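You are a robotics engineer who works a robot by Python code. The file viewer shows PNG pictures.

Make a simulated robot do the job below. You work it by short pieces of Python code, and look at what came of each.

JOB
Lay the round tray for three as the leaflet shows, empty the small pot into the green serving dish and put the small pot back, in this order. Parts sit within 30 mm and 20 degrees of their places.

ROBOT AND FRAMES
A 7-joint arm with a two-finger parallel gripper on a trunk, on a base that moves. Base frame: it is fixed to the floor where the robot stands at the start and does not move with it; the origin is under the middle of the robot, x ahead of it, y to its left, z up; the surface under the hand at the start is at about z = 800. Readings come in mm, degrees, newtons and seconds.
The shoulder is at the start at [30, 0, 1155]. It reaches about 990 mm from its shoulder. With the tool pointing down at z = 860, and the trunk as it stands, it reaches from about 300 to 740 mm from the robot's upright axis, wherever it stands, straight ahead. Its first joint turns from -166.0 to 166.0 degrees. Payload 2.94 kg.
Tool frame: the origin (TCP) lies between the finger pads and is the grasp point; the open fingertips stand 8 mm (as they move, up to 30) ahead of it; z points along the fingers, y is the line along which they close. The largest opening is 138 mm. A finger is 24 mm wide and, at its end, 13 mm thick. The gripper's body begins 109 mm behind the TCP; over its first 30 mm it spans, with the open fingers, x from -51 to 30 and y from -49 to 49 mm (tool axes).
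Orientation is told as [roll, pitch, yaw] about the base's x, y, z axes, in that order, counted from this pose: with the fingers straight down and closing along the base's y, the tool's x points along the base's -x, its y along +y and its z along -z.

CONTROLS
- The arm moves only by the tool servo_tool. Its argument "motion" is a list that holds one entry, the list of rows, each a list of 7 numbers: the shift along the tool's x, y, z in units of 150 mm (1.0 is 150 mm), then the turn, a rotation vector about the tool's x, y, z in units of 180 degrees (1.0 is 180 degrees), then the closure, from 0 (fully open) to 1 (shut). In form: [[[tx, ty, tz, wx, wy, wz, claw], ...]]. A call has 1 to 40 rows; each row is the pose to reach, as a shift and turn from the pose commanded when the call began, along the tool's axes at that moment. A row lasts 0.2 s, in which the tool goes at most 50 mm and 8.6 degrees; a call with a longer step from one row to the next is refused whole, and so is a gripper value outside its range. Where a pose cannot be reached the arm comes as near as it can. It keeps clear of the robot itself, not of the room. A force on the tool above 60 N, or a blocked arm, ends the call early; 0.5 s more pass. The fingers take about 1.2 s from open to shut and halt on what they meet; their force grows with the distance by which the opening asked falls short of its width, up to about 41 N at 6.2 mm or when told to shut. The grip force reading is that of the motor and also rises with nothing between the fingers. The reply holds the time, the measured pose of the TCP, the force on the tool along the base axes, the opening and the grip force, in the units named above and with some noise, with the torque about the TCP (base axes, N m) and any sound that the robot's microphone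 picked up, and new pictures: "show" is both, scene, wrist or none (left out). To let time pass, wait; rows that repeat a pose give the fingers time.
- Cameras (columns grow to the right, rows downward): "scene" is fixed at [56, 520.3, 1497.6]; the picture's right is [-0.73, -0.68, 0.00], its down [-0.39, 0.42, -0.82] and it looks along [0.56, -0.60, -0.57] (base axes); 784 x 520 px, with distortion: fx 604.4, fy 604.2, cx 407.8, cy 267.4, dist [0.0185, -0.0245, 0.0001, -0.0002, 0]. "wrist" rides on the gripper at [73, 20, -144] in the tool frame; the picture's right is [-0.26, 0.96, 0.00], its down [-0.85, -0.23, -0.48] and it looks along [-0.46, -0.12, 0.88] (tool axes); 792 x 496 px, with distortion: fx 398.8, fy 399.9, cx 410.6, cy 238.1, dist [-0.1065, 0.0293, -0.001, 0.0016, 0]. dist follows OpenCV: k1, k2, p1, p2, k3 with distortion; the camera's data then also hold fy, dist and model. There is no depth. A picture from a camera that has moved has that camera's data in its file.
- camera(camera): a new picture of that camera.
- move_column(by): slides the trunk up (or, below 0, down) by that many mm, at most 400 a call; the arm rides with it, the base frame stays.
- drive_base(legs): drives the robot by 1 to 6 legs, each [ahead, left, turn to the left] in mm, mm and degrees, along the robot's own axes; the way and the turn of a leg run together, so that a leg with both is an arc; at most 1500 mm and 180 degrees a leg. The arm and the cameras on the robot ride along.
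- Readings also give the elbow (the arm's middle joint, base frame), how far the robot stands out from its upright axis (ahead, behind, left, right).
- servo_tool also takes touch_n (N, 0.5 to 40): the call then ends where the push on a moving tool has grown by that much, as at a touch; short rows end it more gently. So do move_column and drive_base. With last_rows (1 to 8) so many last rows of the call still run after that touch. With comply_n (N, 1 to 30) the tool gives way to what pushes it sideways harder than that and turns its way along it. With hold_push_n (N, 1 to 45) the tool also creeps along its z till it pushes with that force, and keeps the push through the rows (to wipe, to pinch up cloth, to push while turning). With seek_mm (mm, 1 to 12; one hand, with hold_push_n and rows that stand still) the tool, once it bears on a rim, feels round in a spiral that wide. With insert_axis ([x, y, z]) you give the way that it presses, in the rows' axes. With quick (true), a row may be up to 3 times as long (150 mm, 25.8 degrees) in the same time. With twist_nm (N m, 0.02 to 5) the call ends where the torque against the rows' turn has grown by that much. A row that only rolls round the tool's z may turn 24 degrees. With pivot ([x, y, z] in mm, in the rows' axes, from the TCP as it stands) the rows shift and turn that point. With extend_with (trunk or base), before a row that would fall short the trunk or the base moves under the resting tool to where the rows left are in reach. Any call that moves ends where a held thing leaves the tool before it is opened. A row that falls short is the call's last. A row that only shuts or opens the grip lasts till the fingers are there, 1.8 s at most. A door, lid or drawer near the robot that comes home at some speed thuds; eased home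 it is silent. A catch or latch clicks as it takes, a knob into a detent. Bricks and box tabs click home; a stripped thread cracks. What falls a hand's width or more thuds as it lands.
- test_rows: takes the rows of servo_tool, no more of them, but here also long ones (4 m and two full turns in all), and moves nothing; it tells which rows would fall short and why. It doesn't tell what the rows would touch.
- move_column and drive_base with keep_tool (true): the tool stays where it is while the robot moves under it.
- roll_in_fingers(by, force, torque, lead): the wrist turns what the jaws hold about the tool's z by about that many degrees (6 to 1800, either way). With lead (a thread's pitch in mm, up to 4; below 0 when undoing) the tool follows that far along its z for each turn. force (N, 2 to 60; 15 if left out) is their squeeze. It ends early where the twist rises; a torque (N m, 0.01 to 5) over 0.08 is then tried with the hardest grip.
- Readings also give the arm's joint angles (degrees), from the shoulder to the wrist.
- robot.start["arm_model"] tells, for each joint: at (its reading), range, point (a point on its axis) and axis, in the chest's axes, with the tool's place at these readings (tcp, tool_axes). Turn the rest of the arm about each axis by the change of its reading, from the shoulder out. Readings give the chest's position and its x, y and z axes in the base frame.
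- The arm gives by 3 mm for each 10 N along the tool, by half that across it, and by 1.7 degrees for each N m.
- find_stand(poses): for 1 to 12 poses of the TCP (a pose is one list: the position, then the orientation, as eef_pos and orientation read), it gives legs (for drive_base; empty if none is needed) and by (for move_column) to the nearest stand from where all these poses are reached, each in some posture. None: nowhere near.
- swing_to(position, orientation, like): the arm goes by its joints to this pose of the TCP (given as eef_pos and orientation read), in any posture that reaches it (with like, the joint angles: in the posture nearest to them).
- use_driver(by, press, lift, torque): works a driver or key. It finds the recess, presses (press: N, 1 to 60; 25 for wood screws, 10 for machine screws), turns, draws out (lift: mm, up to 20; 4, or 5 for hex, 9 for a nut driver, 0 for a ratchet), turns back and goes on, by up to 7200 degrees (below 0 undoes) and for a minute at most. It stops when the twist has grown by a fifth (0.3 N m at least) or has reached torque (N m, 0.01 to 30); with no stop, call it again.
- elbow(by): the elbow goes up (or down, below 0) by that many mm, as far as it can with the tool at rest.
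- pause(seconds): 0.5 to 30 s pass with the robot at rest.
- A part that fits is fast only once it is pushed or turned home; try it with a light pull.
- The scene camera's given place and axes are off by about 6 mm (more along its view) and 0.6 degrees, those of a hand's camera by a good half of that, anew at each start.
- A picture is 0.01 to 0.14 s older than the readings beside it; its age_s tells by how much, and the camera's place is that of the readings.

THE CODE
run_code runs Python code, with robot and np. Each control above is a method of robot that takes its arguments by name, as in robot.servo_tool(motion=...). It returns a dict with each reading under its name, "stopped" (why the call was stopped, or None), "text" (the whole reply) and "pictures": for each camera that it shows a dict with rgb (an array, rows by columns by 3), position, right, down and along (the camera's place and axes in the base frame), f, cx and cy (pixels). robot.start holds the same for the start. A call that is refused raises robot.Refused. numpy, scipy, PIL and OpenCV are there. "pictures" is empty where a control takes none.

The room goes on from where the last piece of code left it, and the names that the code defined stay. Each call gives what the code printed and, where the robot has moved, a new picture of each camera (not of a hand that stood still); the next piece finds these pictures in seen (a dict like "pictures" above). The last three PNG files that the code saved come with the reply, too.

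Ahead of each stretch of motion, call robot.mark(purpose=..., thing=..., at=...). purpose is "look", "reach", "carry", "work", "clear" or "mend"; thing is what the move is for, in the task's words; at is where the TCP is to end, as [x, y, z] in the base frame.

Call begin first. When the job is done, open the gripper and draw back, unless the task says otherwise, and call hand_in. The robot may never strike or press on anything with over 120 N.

Request:
begin()

```text
The code runs in /workdir/runs/start0.
time_s: 0.0
eef_pos: [363.7, -177.3, 1149.2]
orientation: [0.1, -0.1, 0.0]
force: [-0.6, -0.3, 0.3]
ft_torque: [-0.01, -0.02, 0.02]
width: 138.0
gripper_force: 0.0
joint angles: [3.5, 0.8, -24.9, 110.2, 0.4, 69.1, -28.6]
elbow: [68.8, -16.8, 1514.5]
trunk travel left (down, up): [-375.0, 79.0]
robot x, y, heading: [0.8, -0.9, 0.3]
stands out: [414.0, 283.0, 283.0, 283.0]
chest position: [-1.3, 0.1, 1155.0]
chest axes: [[1.0, 0.0, 0.0], [0.0, 1.0, 0.0], [0.0, 0.0, 1.0]]
at 0 s; pictures: scene, wrist
```

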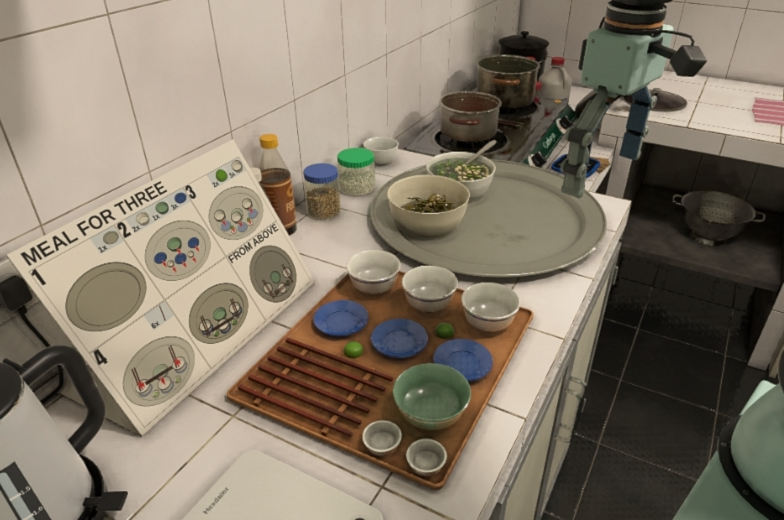

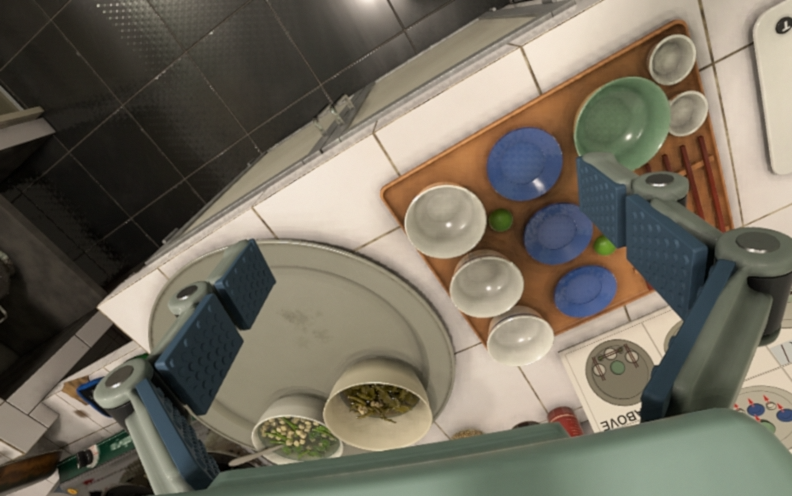

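```python
import cv2, numpy as np
from PIL import Image
print(robot.start.keys())
print(robot.start['text'])
print(robot.start['arm_model'])
P=robot.start['pictures']
for k,v in P.items():
    print(k,{a:b for a,b in v.items() if a!='rgb'})
def crop(img,box,s,name):
    im=Image.fromarray(img).crop(box)
    im=im.resize((int(im.width*s),int(im.height*s)),Image.LANCZOS); im.save(name)
crop(P['scene']['rgb'],(0,130,330,440),4,'a.png')
crop(P['scene']['rgb'],(320,20,640,300),4,'b.png')
crop(P['scene']['rgb'],(210,230,550,500),4,'c.png')
```

```text
dict_keys(['stopped', 'text', 'time_s', 'eef_pos', 'orientation', 'force', 'ft_torque', 'width', 'gripper_force', 'joint angles', 'elbow', 'trunk travel left (down, up)', 'robot x, y, heading', 'stands out', 'chest position', 'chest axes', 'pictures', 'arm_model'])
time_s: 0.0
eef_pos: [363.7, -177.3, 1149.2]
orientation: [0.1, -0.1, 0.0]
force: [-0.6, -0.3, 0.3]
ft_torque: [-0.01, -0.02, 0.02]
width: 138.0
gripper_force: 0.0
joint angles: [3.5, 0.8, -24.9, 110.2, 0.4, 69.1, -28.6]
elbow: [68.8, -16.8, 1514.5]
trunk travel left (down, up): [-375.0, 79.0]
robot x, y, heading: [0.8, -0.9, 0.3]
stands out: [414.0, 283.0, 283.0, 283.0]
chest position: [-1.3, 0.1, 1155.0]
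chest axes: [[1.0, 0.0, 0.0], [0.0, 1.0, 0.0], [0.0, 0.0, 1.0]]
{'at': [3.53, 0.78, -24.94, 110.16, 0.36, 69.14, -28.59], 'range': [[-164.0, 164.0], [-84.0, 118.0], [-147.0, 147.0], [2.0, 147.0], [-164.0, 164.0], [-115.0, 115.0], [-172.0, 172.0]], 'point': [[30.0, 0.0, -140.0], [30.0, 0.0, 0.0], [31.5, -0.1, 108.0], [65.0, -16.6, 359.5], [167.7, -72.3, 351.6], [362.9, -178.8, 266.8], [362.9, -178.8, 196.8]], 'axis': [[0.0, 0.0, -1.0], [0.0616, 0.9981, 0.0], [0.0136, -0.0008, 0.9999], [0.4767, 0.879, -0.0058], [0.8204, -0.4472, -0.3563], [0.4787, 0.878, 0.0001], [0.0, 0.0002, -1.0]], 'slides': [False, False, False, False, False, False, False], 'tcp': [362.9, -178.7, -5.2], 'tool_axes': [[-1.0, 0.0001, 0.0], [0.0001, 1.0, 0.0002], [0.0, 0.0002, -1.0]]}
scene {'position': array([  56. ,  520.3, 1497.6]), 'right': array([-0.7307, -0.6827,  0.    ]), 'down': array([-0.3908,  0.4184, -0.8199]), 'along': array([ 0.5597, -0.5991, -0.5725]), 'f': 604.4, 'cx': 407.8, 'cy': 267.4, 'fy': 604.2, 'dist': array([ 0.0185, -0.0245,  0.0001, -0.0002,  0.    ]), 'model': 'radial', 'age_s': 0.081}
wrist {'position': array([ 290. , -158.9, 1295.1]), 'right': array([0.2618, 0.9651, 0.0011]), 'down': array([ 0.849 , -0.2308,  0.4754]), 'along': array([ 0.4591, -0.1235, -0.8797]), 'f': 398.8, 'cx': 410.6, 'cy': 238.1, 'fy': 399.9, 'dist': array([-0.1065,  0.0293, -0.001 ,  0.0016,  0.    ]), 'model': 'radial', 'age_s': 0.098}
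at 0 s; pictures: a.png, b.png, c.png
```

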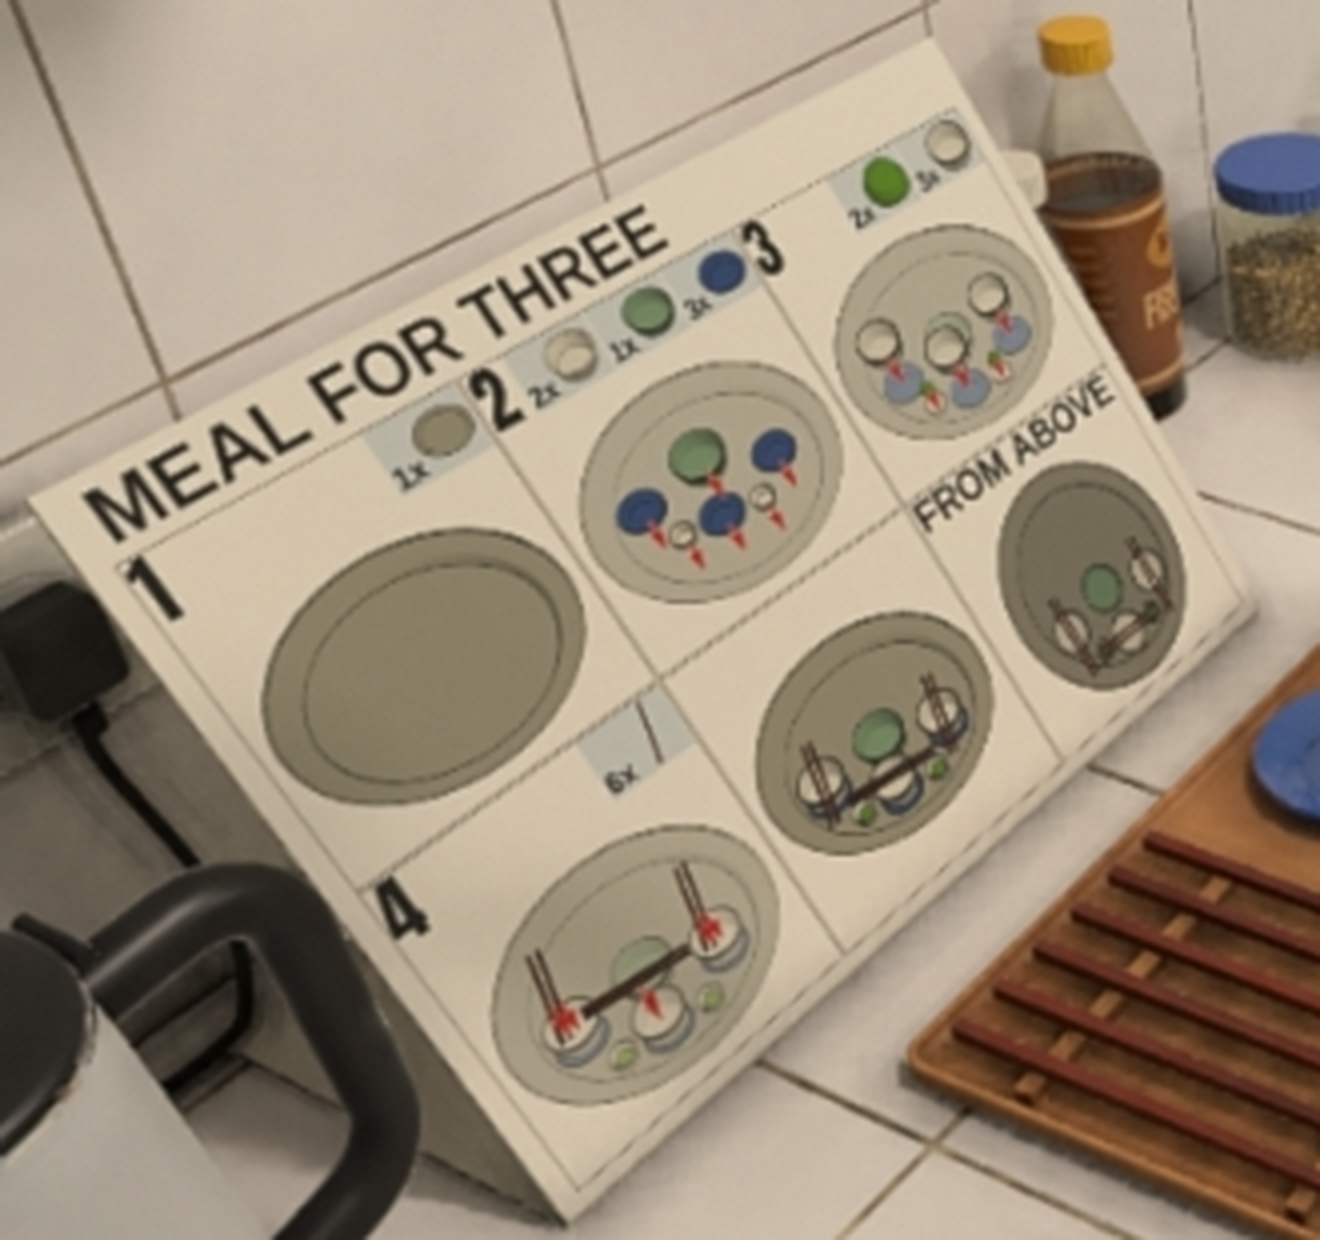

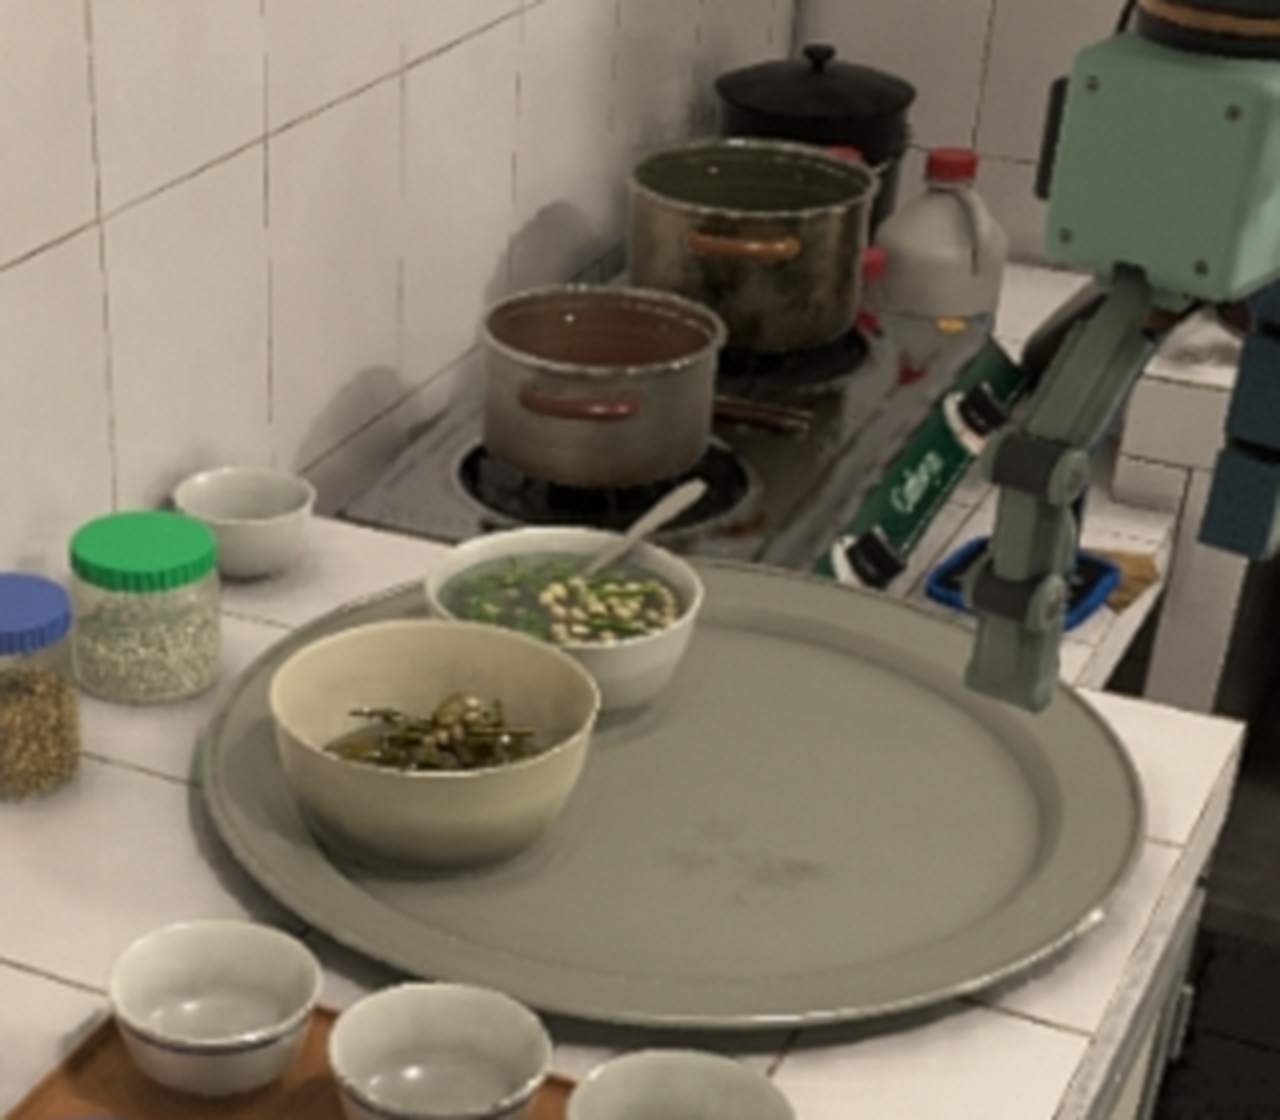

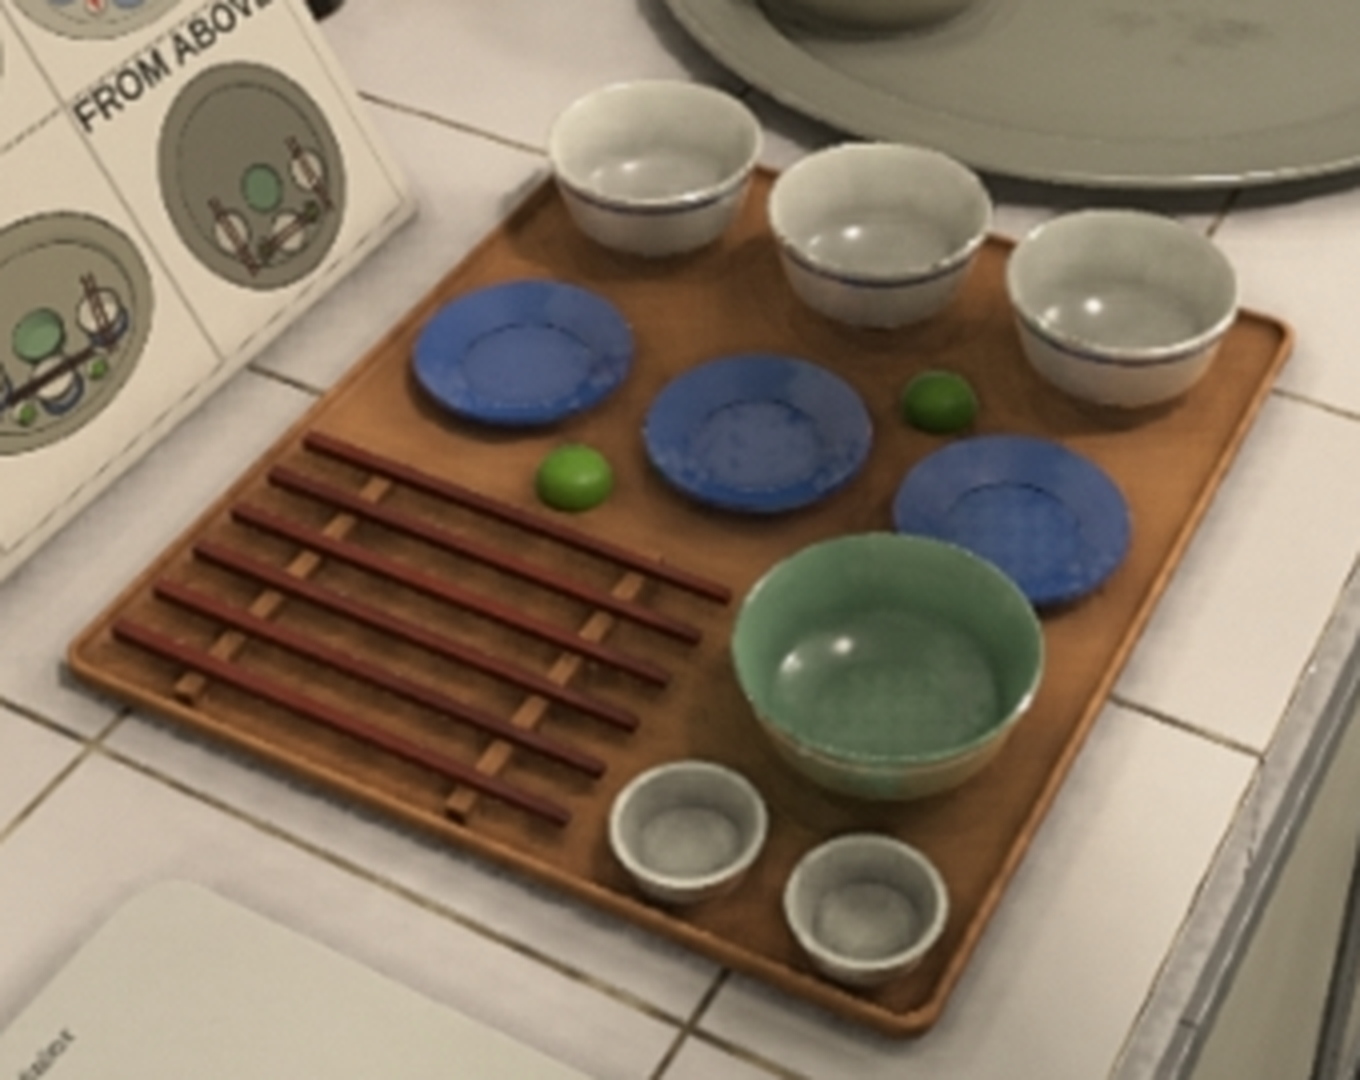

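```python
def avg(cam,n=12):
    ims=[]
    for i in range(n):
        r=robot.camera(camera=cam); p=r['pictures'][cam]; ims.append(p['rgb'].astype(float))
    p=dict(p); p['rgb']=np.clip(np.mean(ims,0),0,255).astype(np.uint8); p['f32']=np.mean(ims,0)
    return p
S0=avg('scene',16); W0=avg('wrist',16)
def KD(p):
    return np.array([[p['f'],0,p['cx']],[0,p['fy'],p['cy']],[0,0,1.]]), np.array(p['dist'],float)
def Rm(p): return np.array([p['right'],p['down'],p['along']],float)
def ray(p,uv):
    K,D=KD(p); uv=np.array(uv,float).reshape(-1,1,2)
    n=cv2.undistortPointsIter(uv,K,D,None,None,(3,50,1e-9)).reshape(-1,2)
    d=np.c_[n,np.ones(len(n))]@Rm(p)
    return d/np.linalg.norm(d,axis=1)[:,None]
def onz(p,uv,z):
    d=ray(p,uv); c=np.array(p['position'],float)
    X=c+d*((z-c[2])/d[:,2])[:,None]
    return X[0] if np.ndim(uv)==1 else X
def proj(p,X):
    X=np.array(X,float); K,D=KD(p)
    c=(X.reshape(-1,3)-p['position'])@Rm(p).T
    x=c[:,0]/c[:,2]; y=c[:,1]/c[:,2]; r2=x*x+y*y
    k=1+D[0]*r2+D[1]*r2*r2+D[4]*r2**3
    xd=x*k+2*D[2]*x*y+D[3]*(r2+2*x*x); yd=y*k+D[2]*(r2+2*y*y)+2*D[3]*x*y
    return np.c_[K[0,0]*xd+K[0,2],K[1,1]*yd+K[1,2]].reshape(X.shape[:-1]+(2,))
def tri(obs):
    A=np.zeros((3,3));b=np.zeros(3)
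    for p,uv in obs:
        d=ray(p,uv)[0]; M=np.eye(3)-np.outer(d,d); A+=M; b+=M@p['position']
    X=np.linalg.solve(A,b)
    return X,[np.round(proj(p,X)-uv,1) for p,uv in obs]
def ortho(p,z,xr,yr,s,name=None,grid=50):
    xs=np.arange(xr[1],xr[0],-1/s); ys=np.arange(yr[1],yr[0],-1/s)
    X,Y=np.meshgrid(xs,ys,indexing='ij')
    uv=proj(p,np.stack([X,Y,np.full_like(X,z)],-1)).astype(np.float32)
    im=cv2.remap(p['rgb'],uv[...,0],uv[...,1],cv2.INTER_CUBIC)
    if grid:
        for x in range(int(np.ceil(xr[0]/grid))*grid,int(xr[1]),grid):
            r=int((xr[1]-x)*s); im[r:r+1,::3]=(255,255,0); cv2.putText(im,str(x),(2,r-2),0,0.4,(255,0,0),1)
        for y in range(int(np.ceil(yr[0]/grid))*grid,int(yr[1]),grid):
            c=int((yr[1]-y)*s); im[::3,c:c+1]=(255,255,0); cv2.putText(im,str(y),(c+2,12),0,0.4,(255,0,0),1)
    if name: Image.fromarray(im).save(name)
    return im
ortho(S0,800,(200,1000),(-800,400),1.2,'a.png')
ortho(W0,800,(200,1000),(-800,400),1.2,'b.png')
src=np.float32([[28/4,130+497/4],[932/4,130+38/4],[1255/4,130+605/4],[567/4,130+1222/4]])-0.375
H=cv2.getPerspectiveTransform(src,np.float32([[0,0],[1500,0],[1500,1060],[0,1060]]))
Image.fromarray(cv2.warpPerspective(S0['rgb'],H,(1500,1060),flags=cv2.INTER_LANCZOS4)).save('c.png')
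```

```text
at 0 s; pictures: a.png, b.png, c.png
```

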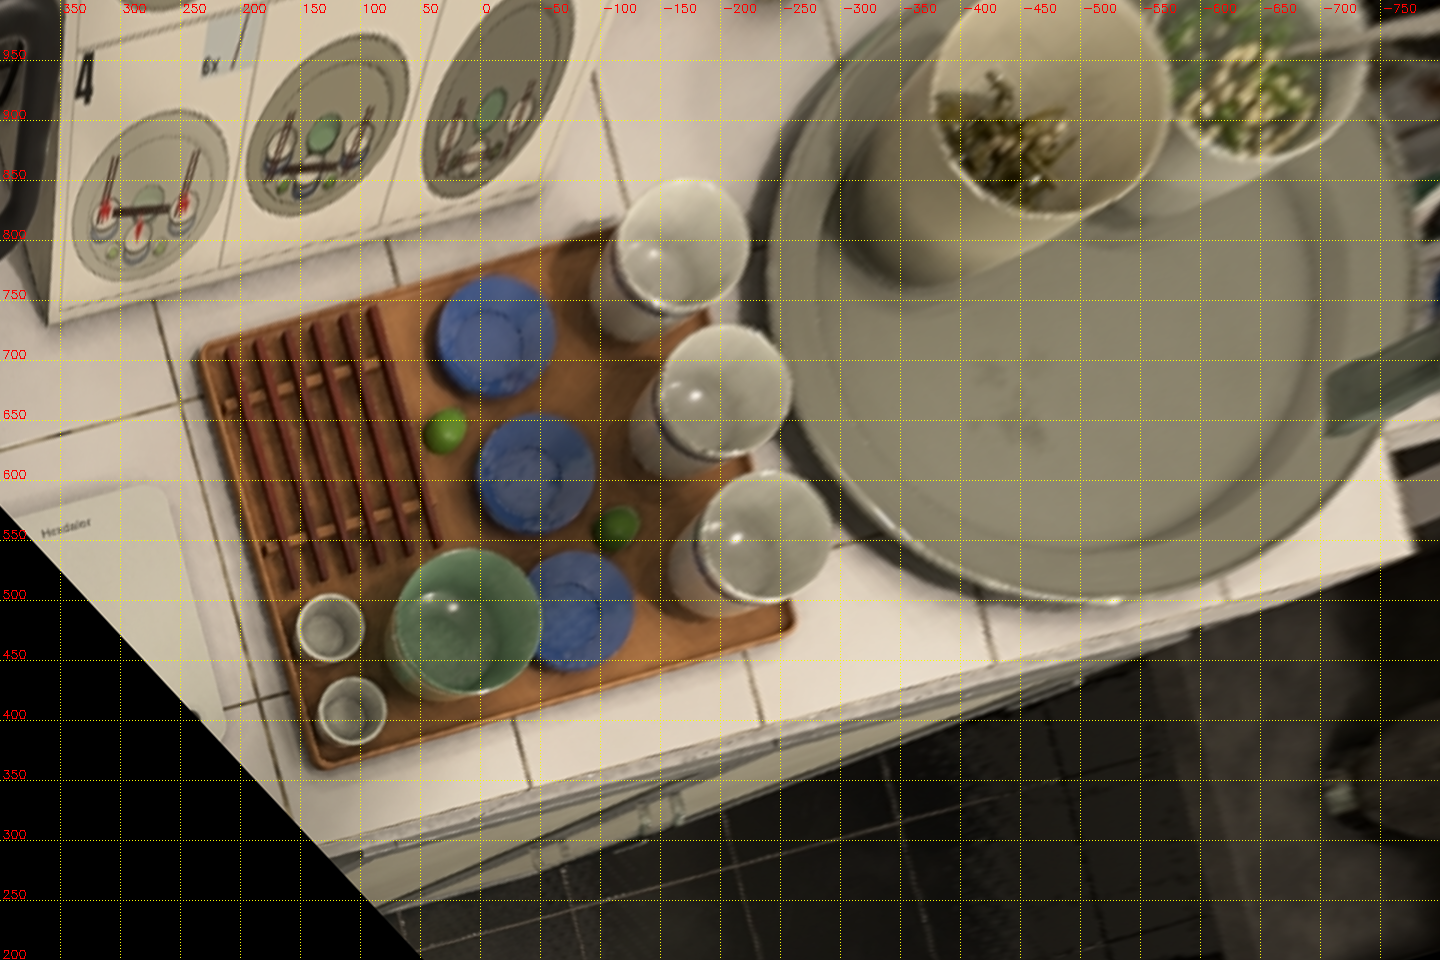

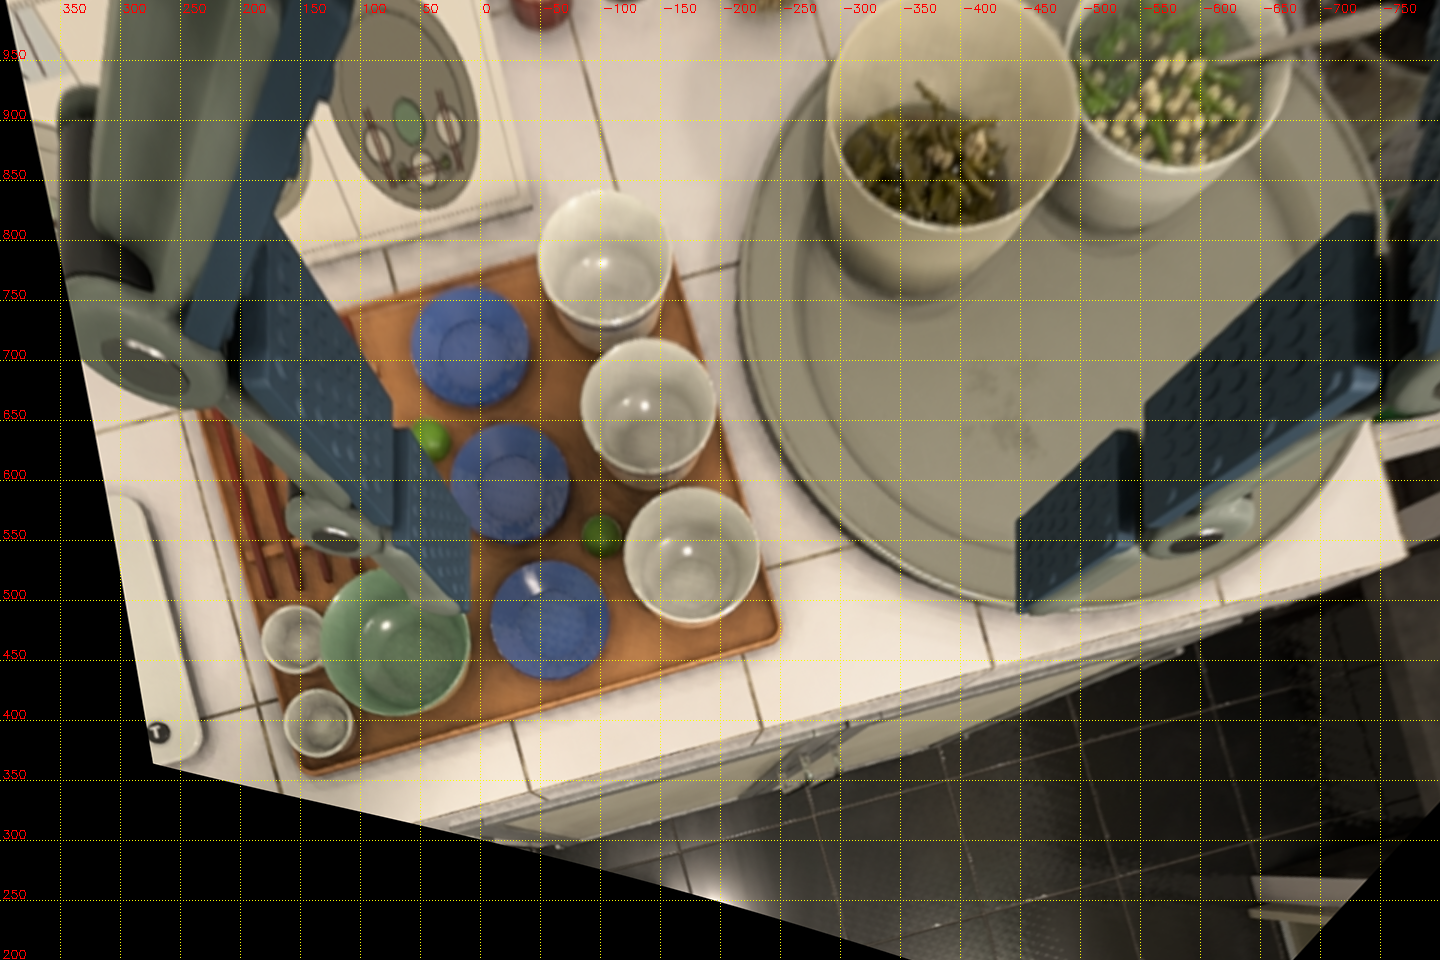

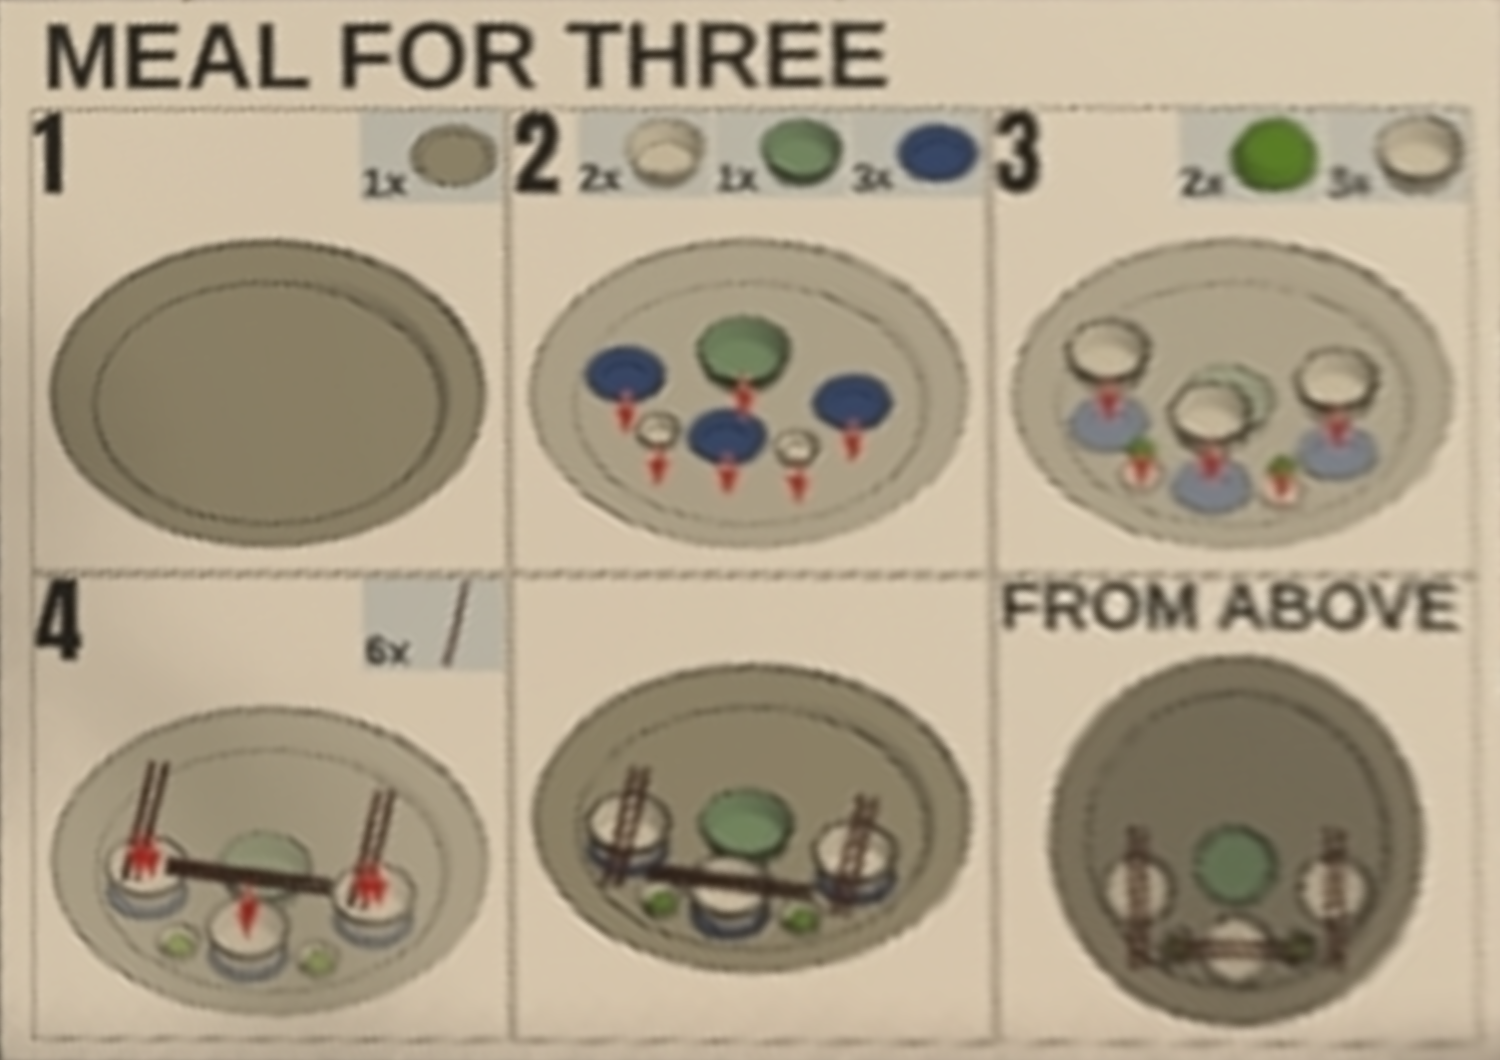

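```python
def cropg(img,box,s,name,step=20):
    x0,y0,x1,y1=box
    M=np.float32([[s,0,-x0*s],[0,s,-y0*s]])
    im=cv2.warpAffine(img,M,(int((x1-x0)*s),int((y1-y0)*s)),flags=cv2.INTER_CUBIC)
    if step:
        for x in range(int(np.ceil(x0/step))*step,x1,step):
            c=int((x-x0)*s); im[:8,c]=(255,255,0); im[::int(step*s),c]=(255,255,0); cv2.putText(im,str(x),(c+2,18),0,0.4,(255,255,0),1)
        for y in range(int(np.ceil(y0/step))*step,y1,step):
            r=int((y-y0)*s); im[r,:8]=(255,255,0); cv2.putText(im,str(y),(8,r+4),0,0.4,(255,255,0),1)
            for x in range(int(np.ceil(x0/step))*step,x1,step):
                cv2.circle(im,(int((x-x0)*s),r),1,(0,255,255),-1)
    if name: Image.fromarray(im).save(name)
    return im
cropg(W0['rgb'],(370,0,750,380),4,'a.png')
cropg(W0['rgb'],(570,320,680,430),10,'b.png',10)
cropg(S0['rgb'],(235,225,315,320),12,'c.png',10)
```

```text
at 0 s; pictures: a.png, b.png, c.png
```

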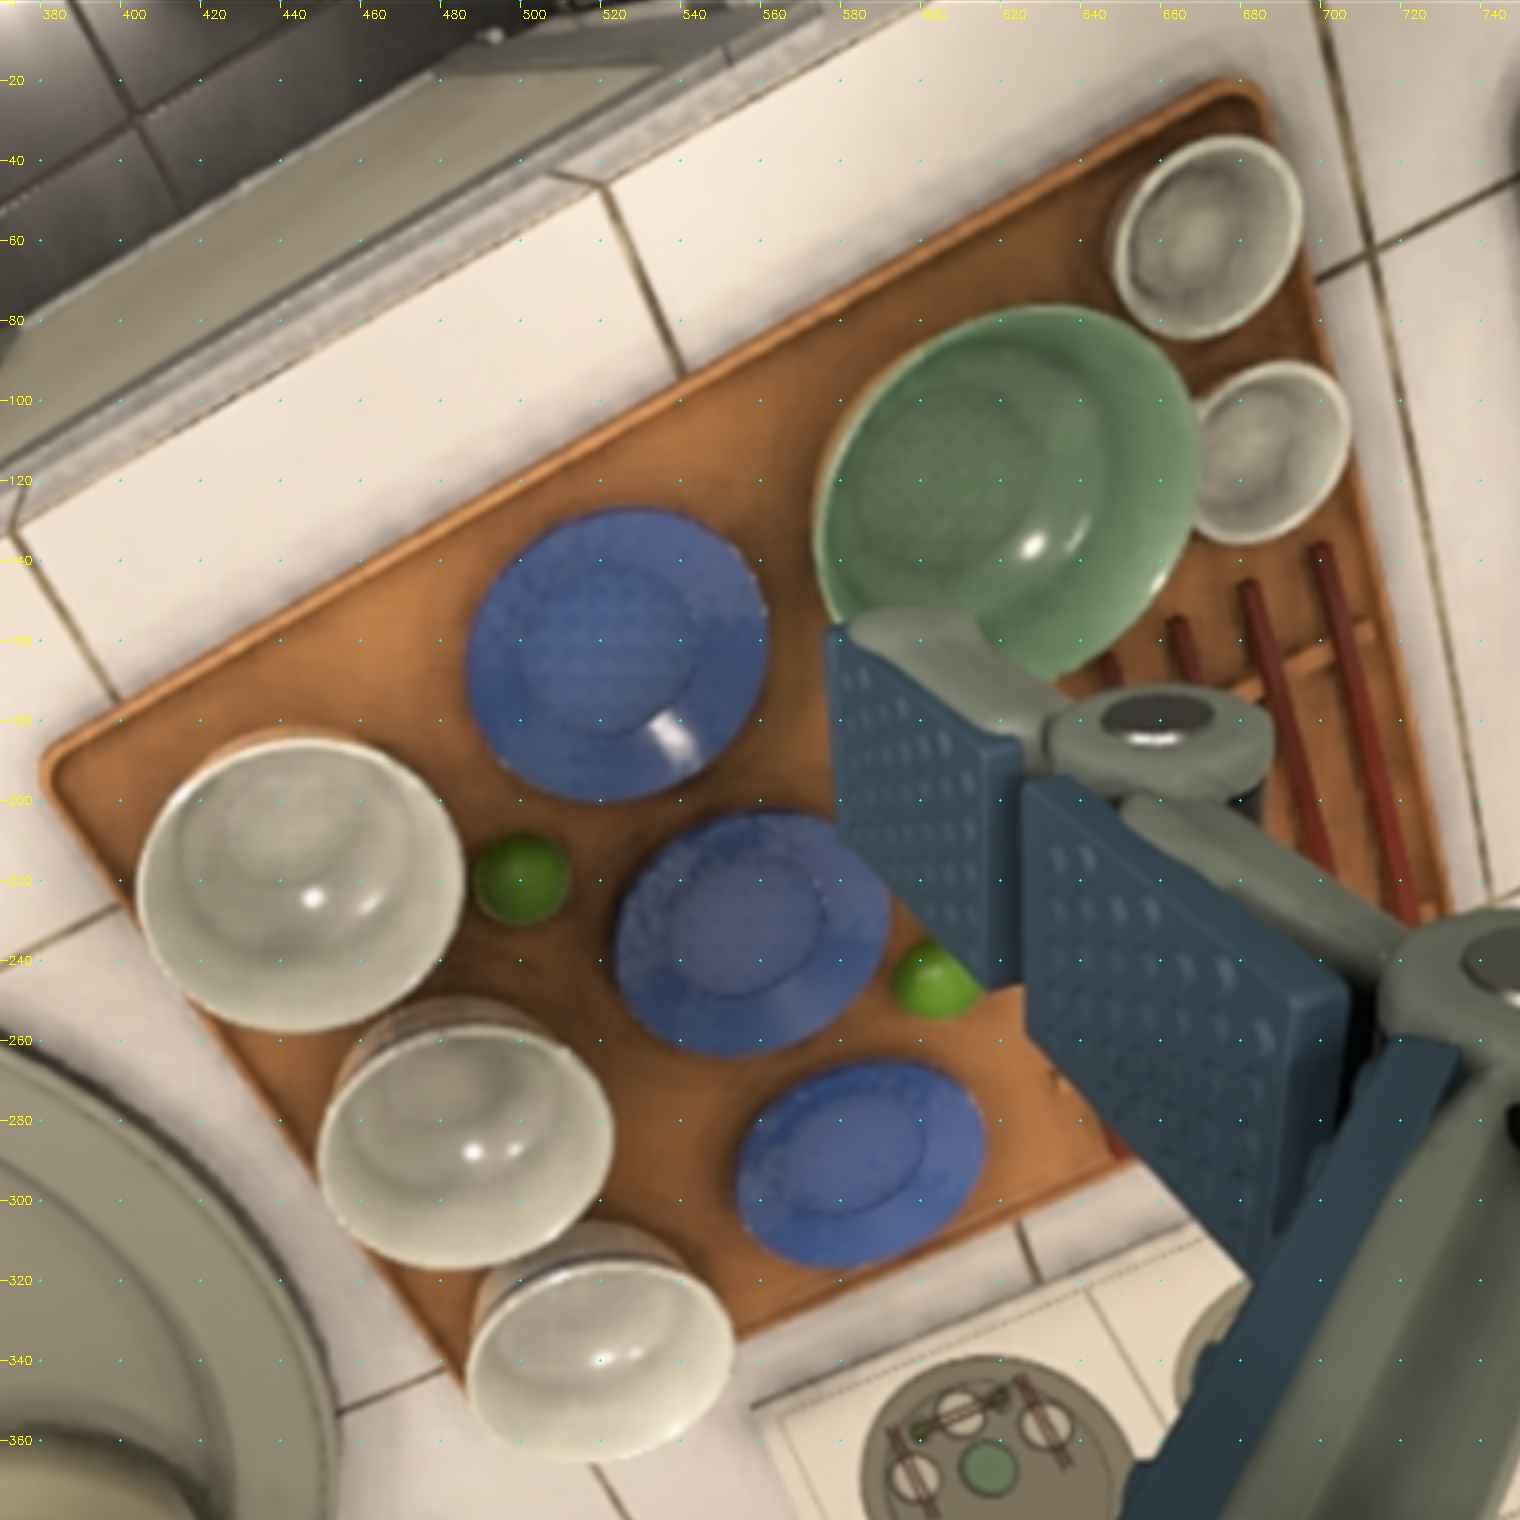

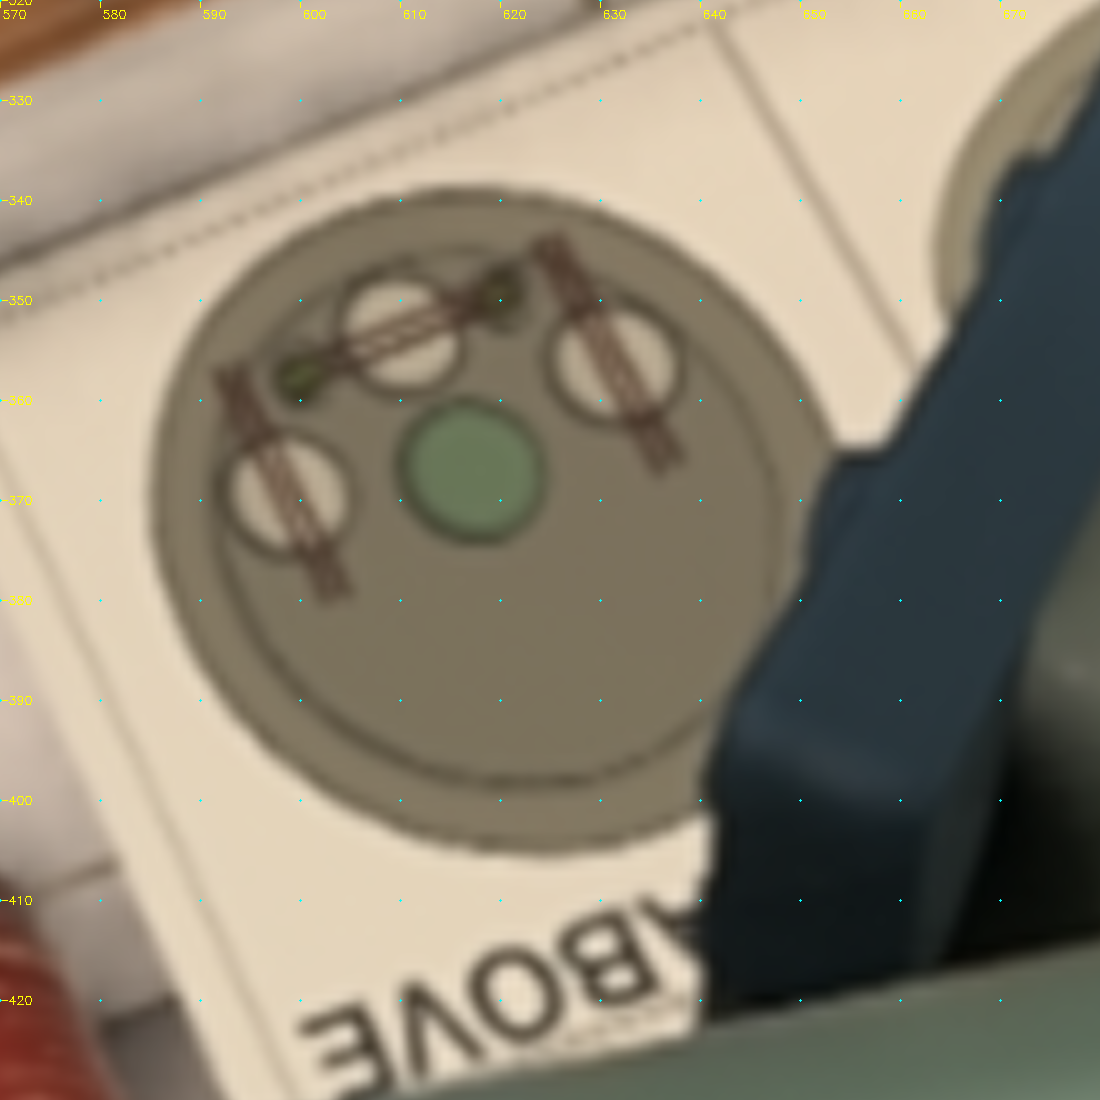

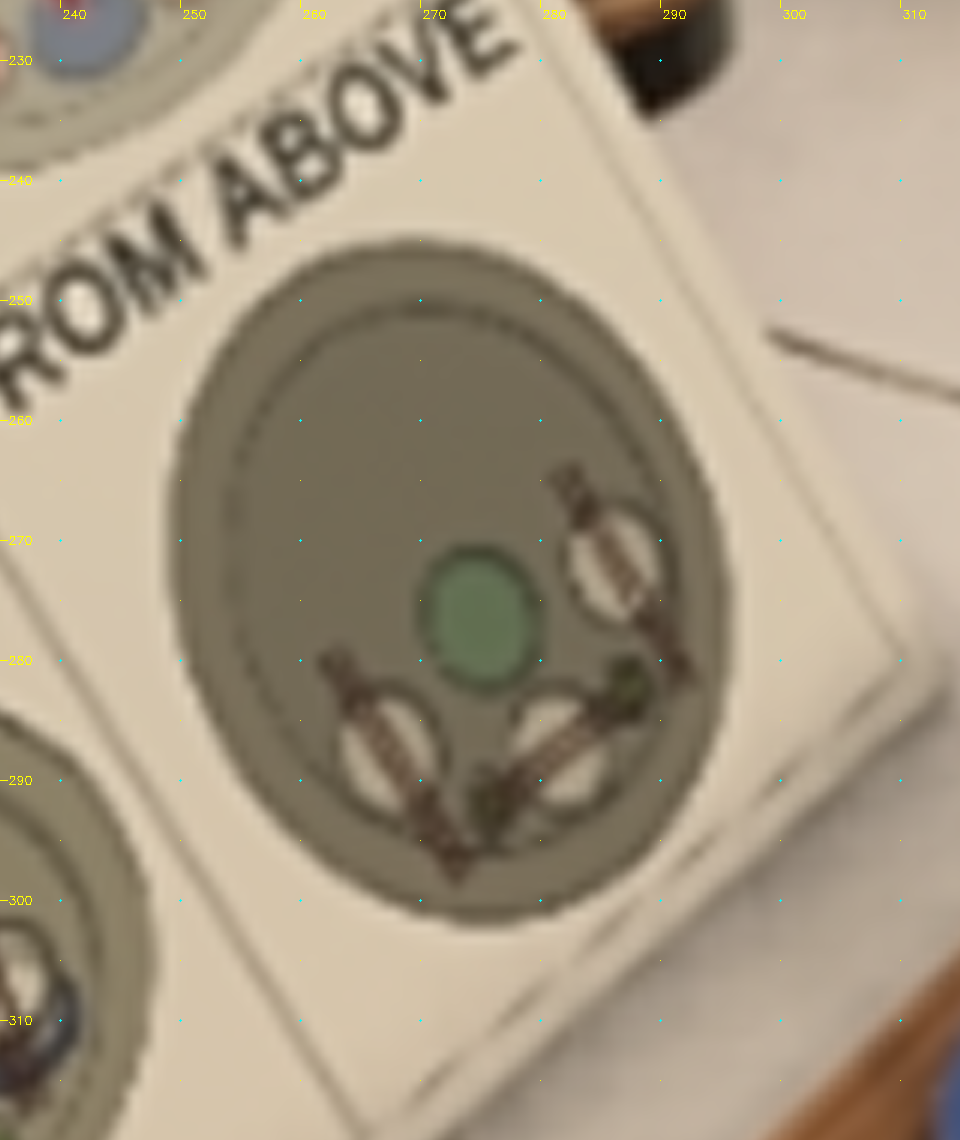

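```python
from scipy.optimize import least_squares
from scipy.ndimage import map_coordinates
def circ(c,n=90):
    t=np.linspace(0,2*np.pi,n,endpoint=False)
    return np.c_[c[0]+c[3]*np.cos(t),c[1]+c[3]*np.sin(t),np.full(n,c[2])]
def fitc(obs,c0,fix=None):
    # obs: list of (pic, pts)
    free=[i for i in range(4) if not fix or i not in fix]
    def full(v):
        c=np.array(c0,float); c[free]=v; return c
    def res(v):
        c=full(v); out=[]
        for p,pts in obs:
            q=proj(p,circ(c,720)); pts=np.array(pts,float)
            d=np.linalg.norm(pts[:,None]-q[None],axis=2); i=d.argmin(1)
            tg=q[(i+1)%720]-q[i-1]; tg/=np.linalg.norm(tg,axis=1)[:,None]
            out+=list((pts-q[i])[:,0]*tg[:,1]-(pts-q[i])[:,1]*tg[:,0])
        return np.array(out)
    s=least_squares(res,np.array(c0,float)[free],loss='soft_l1',f_scale=0.5,diff_step=1e-4)
    return full(s.x),np.sqrt(np.mean(s.fun**2))
def w(pts): return np.array(pts)/4+[370,0]
def sc(pts): return (np.array(pts)+.5)/4-.5+[210,230]
obsd={
'bowlA':(w([(138,890),(300,738),(465,880),(297,1031)]),sc([(1006,280),(1120,210),(1238,290),(1125,350)]),(520,-160,860,50)),
'bowlB':(w([(319,1165),(480,1023),(613,1130),(450,1269)]),sc([(768,212),(880,143),(992,210),(880,275)]),(620,-130,860,50)),
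'bowlC':(w([(467,1375),(620,1259),(734,1345),(590,1461)]),sc([(550,148),(660,80),(763,140),(655,203)]),(730,-100,860,50)),
'sau1':(w([(466,675),(635,507),(770,630),(600,801)]),sc([(893,512),(1010,436),(1131,522),(1060,602)]),(480,-60,820,48)),
'sau2':(w([(614,955),(770,812),(890,910),(730,1057)]),sc([(643,435),(760,354),(872,432),(757,511)]),(590,-30,820,48)),
'sau3':(w([(736,1185),(885,1061),(986,1140),(835,1268)]),sc([(413,358),(530,280),(635,348),(520,423)]),(700,0,820,48)),
'green':(w([(814,535),(1050,305),(1203,460),(1060,667)]),sc([(733,648),(890,533),(1044,652),(890,765)]),(450,50,860,58)),
'cup1':(w([(1114,262),(1228,135),(1302,212),(1188,339)]),sc([(785,903),(866,835),(947,903),(866,972)]),(395,125,830,27)),
'cup2':(w([(1285,361),(1351,425),(1243,544),(1205,405)]),sc([(609,826),(690,761),(767,823),(688,890)]),(460,145,830,27)),
}
C={}
for k,(a,b,c0) in obsd.items():
    C[k],e=fitc([(W0,a),(S0,b)],c0); print(k,C[k].round(1),round(e,2))
print('lime1',tri([(W0,w([522,879])),(S0,sc([939,402]))]))
print('lime2',tri([(W0,w([937,979])),(S0,sc([575,478]))]))
print('tile',tri([(W0,w([1371,254])),(S0,sc([691,1020]))]))
print('tile2',tri([(W0,w([605,187])),(S0,sc([1258,755]))]))
print('stick end',tri([(W0,w([1319,545])),(S0,sc([568,820]))]))
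print('stick end',tri([(W0,w([1247,582])),(S0,sc([602,769]))]))
print('stick end',tri([(W0,w([1177,620])),(S0,sc([636,722]))]))
cropg(W0['rgb'],(90,220,480,490),4,'a.png')
cropg(S0['rgb'],(350,130,640,290),5,'b.png')
cropg(S0['rgb'],(400,20,620,180),7,'c.png')
```

```text
bowlA [ 508.6 -173.7  860.2   49.7] 0.92
bowlB [ 619.7 -141.8  858.    49.7] 0.91
bowlC [ 729.8 -109.7  856.4   49.7] 1.25
sau1 [477.1 -61.3 818.9  47.9] 0.7
sau2 [588.5 -29.4 818.5  48. ] 0.8
sau3 [699.1   2.7 818.7  47.9] 1.07
green [448.8  47.4 851.8  56.4] 1.34
cup1 [393.3 120.8 824.6  27.4] 0.79
cup2 [459.8 138.9 824.6  27.4] 0.82
lime1 (array([ 549.10352263, -101.83920135,  811.73162797]), [array([0.6, 1.3]), array([0.8, 0.7])])
lime2 (array([628.52561694,  37.49831467, 810.80839027]), [array([0.6, 1.6]), array([0.9, 1.1])])
tile (array([414.280312  , 183.8936551 , 804.12096812]), [array([0.6, 1.4]), array([1.1, 0.9])])
tile2 (array([342.68483429, -40.65999437, 801.48854028]), [array([0.6, 1.2]), array([1. , 0.5])])
stick end (array([496.1792603 , 163.0379616 , 817.82960531]), [array([0.5, 1.1]), array([0.8, 0.8])])
stick end (array([502.99736209, 139.69502132, 818.56742433]), [array([0.7, 1.5]), array([1., 1.])])
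stick end (array([509.64234969, 116.55001065, 819.25620545]), [array([0.6, 1.4]), array([1. , 0.9])])
at 0 s; pictures: a.png, b.png, c.png
```

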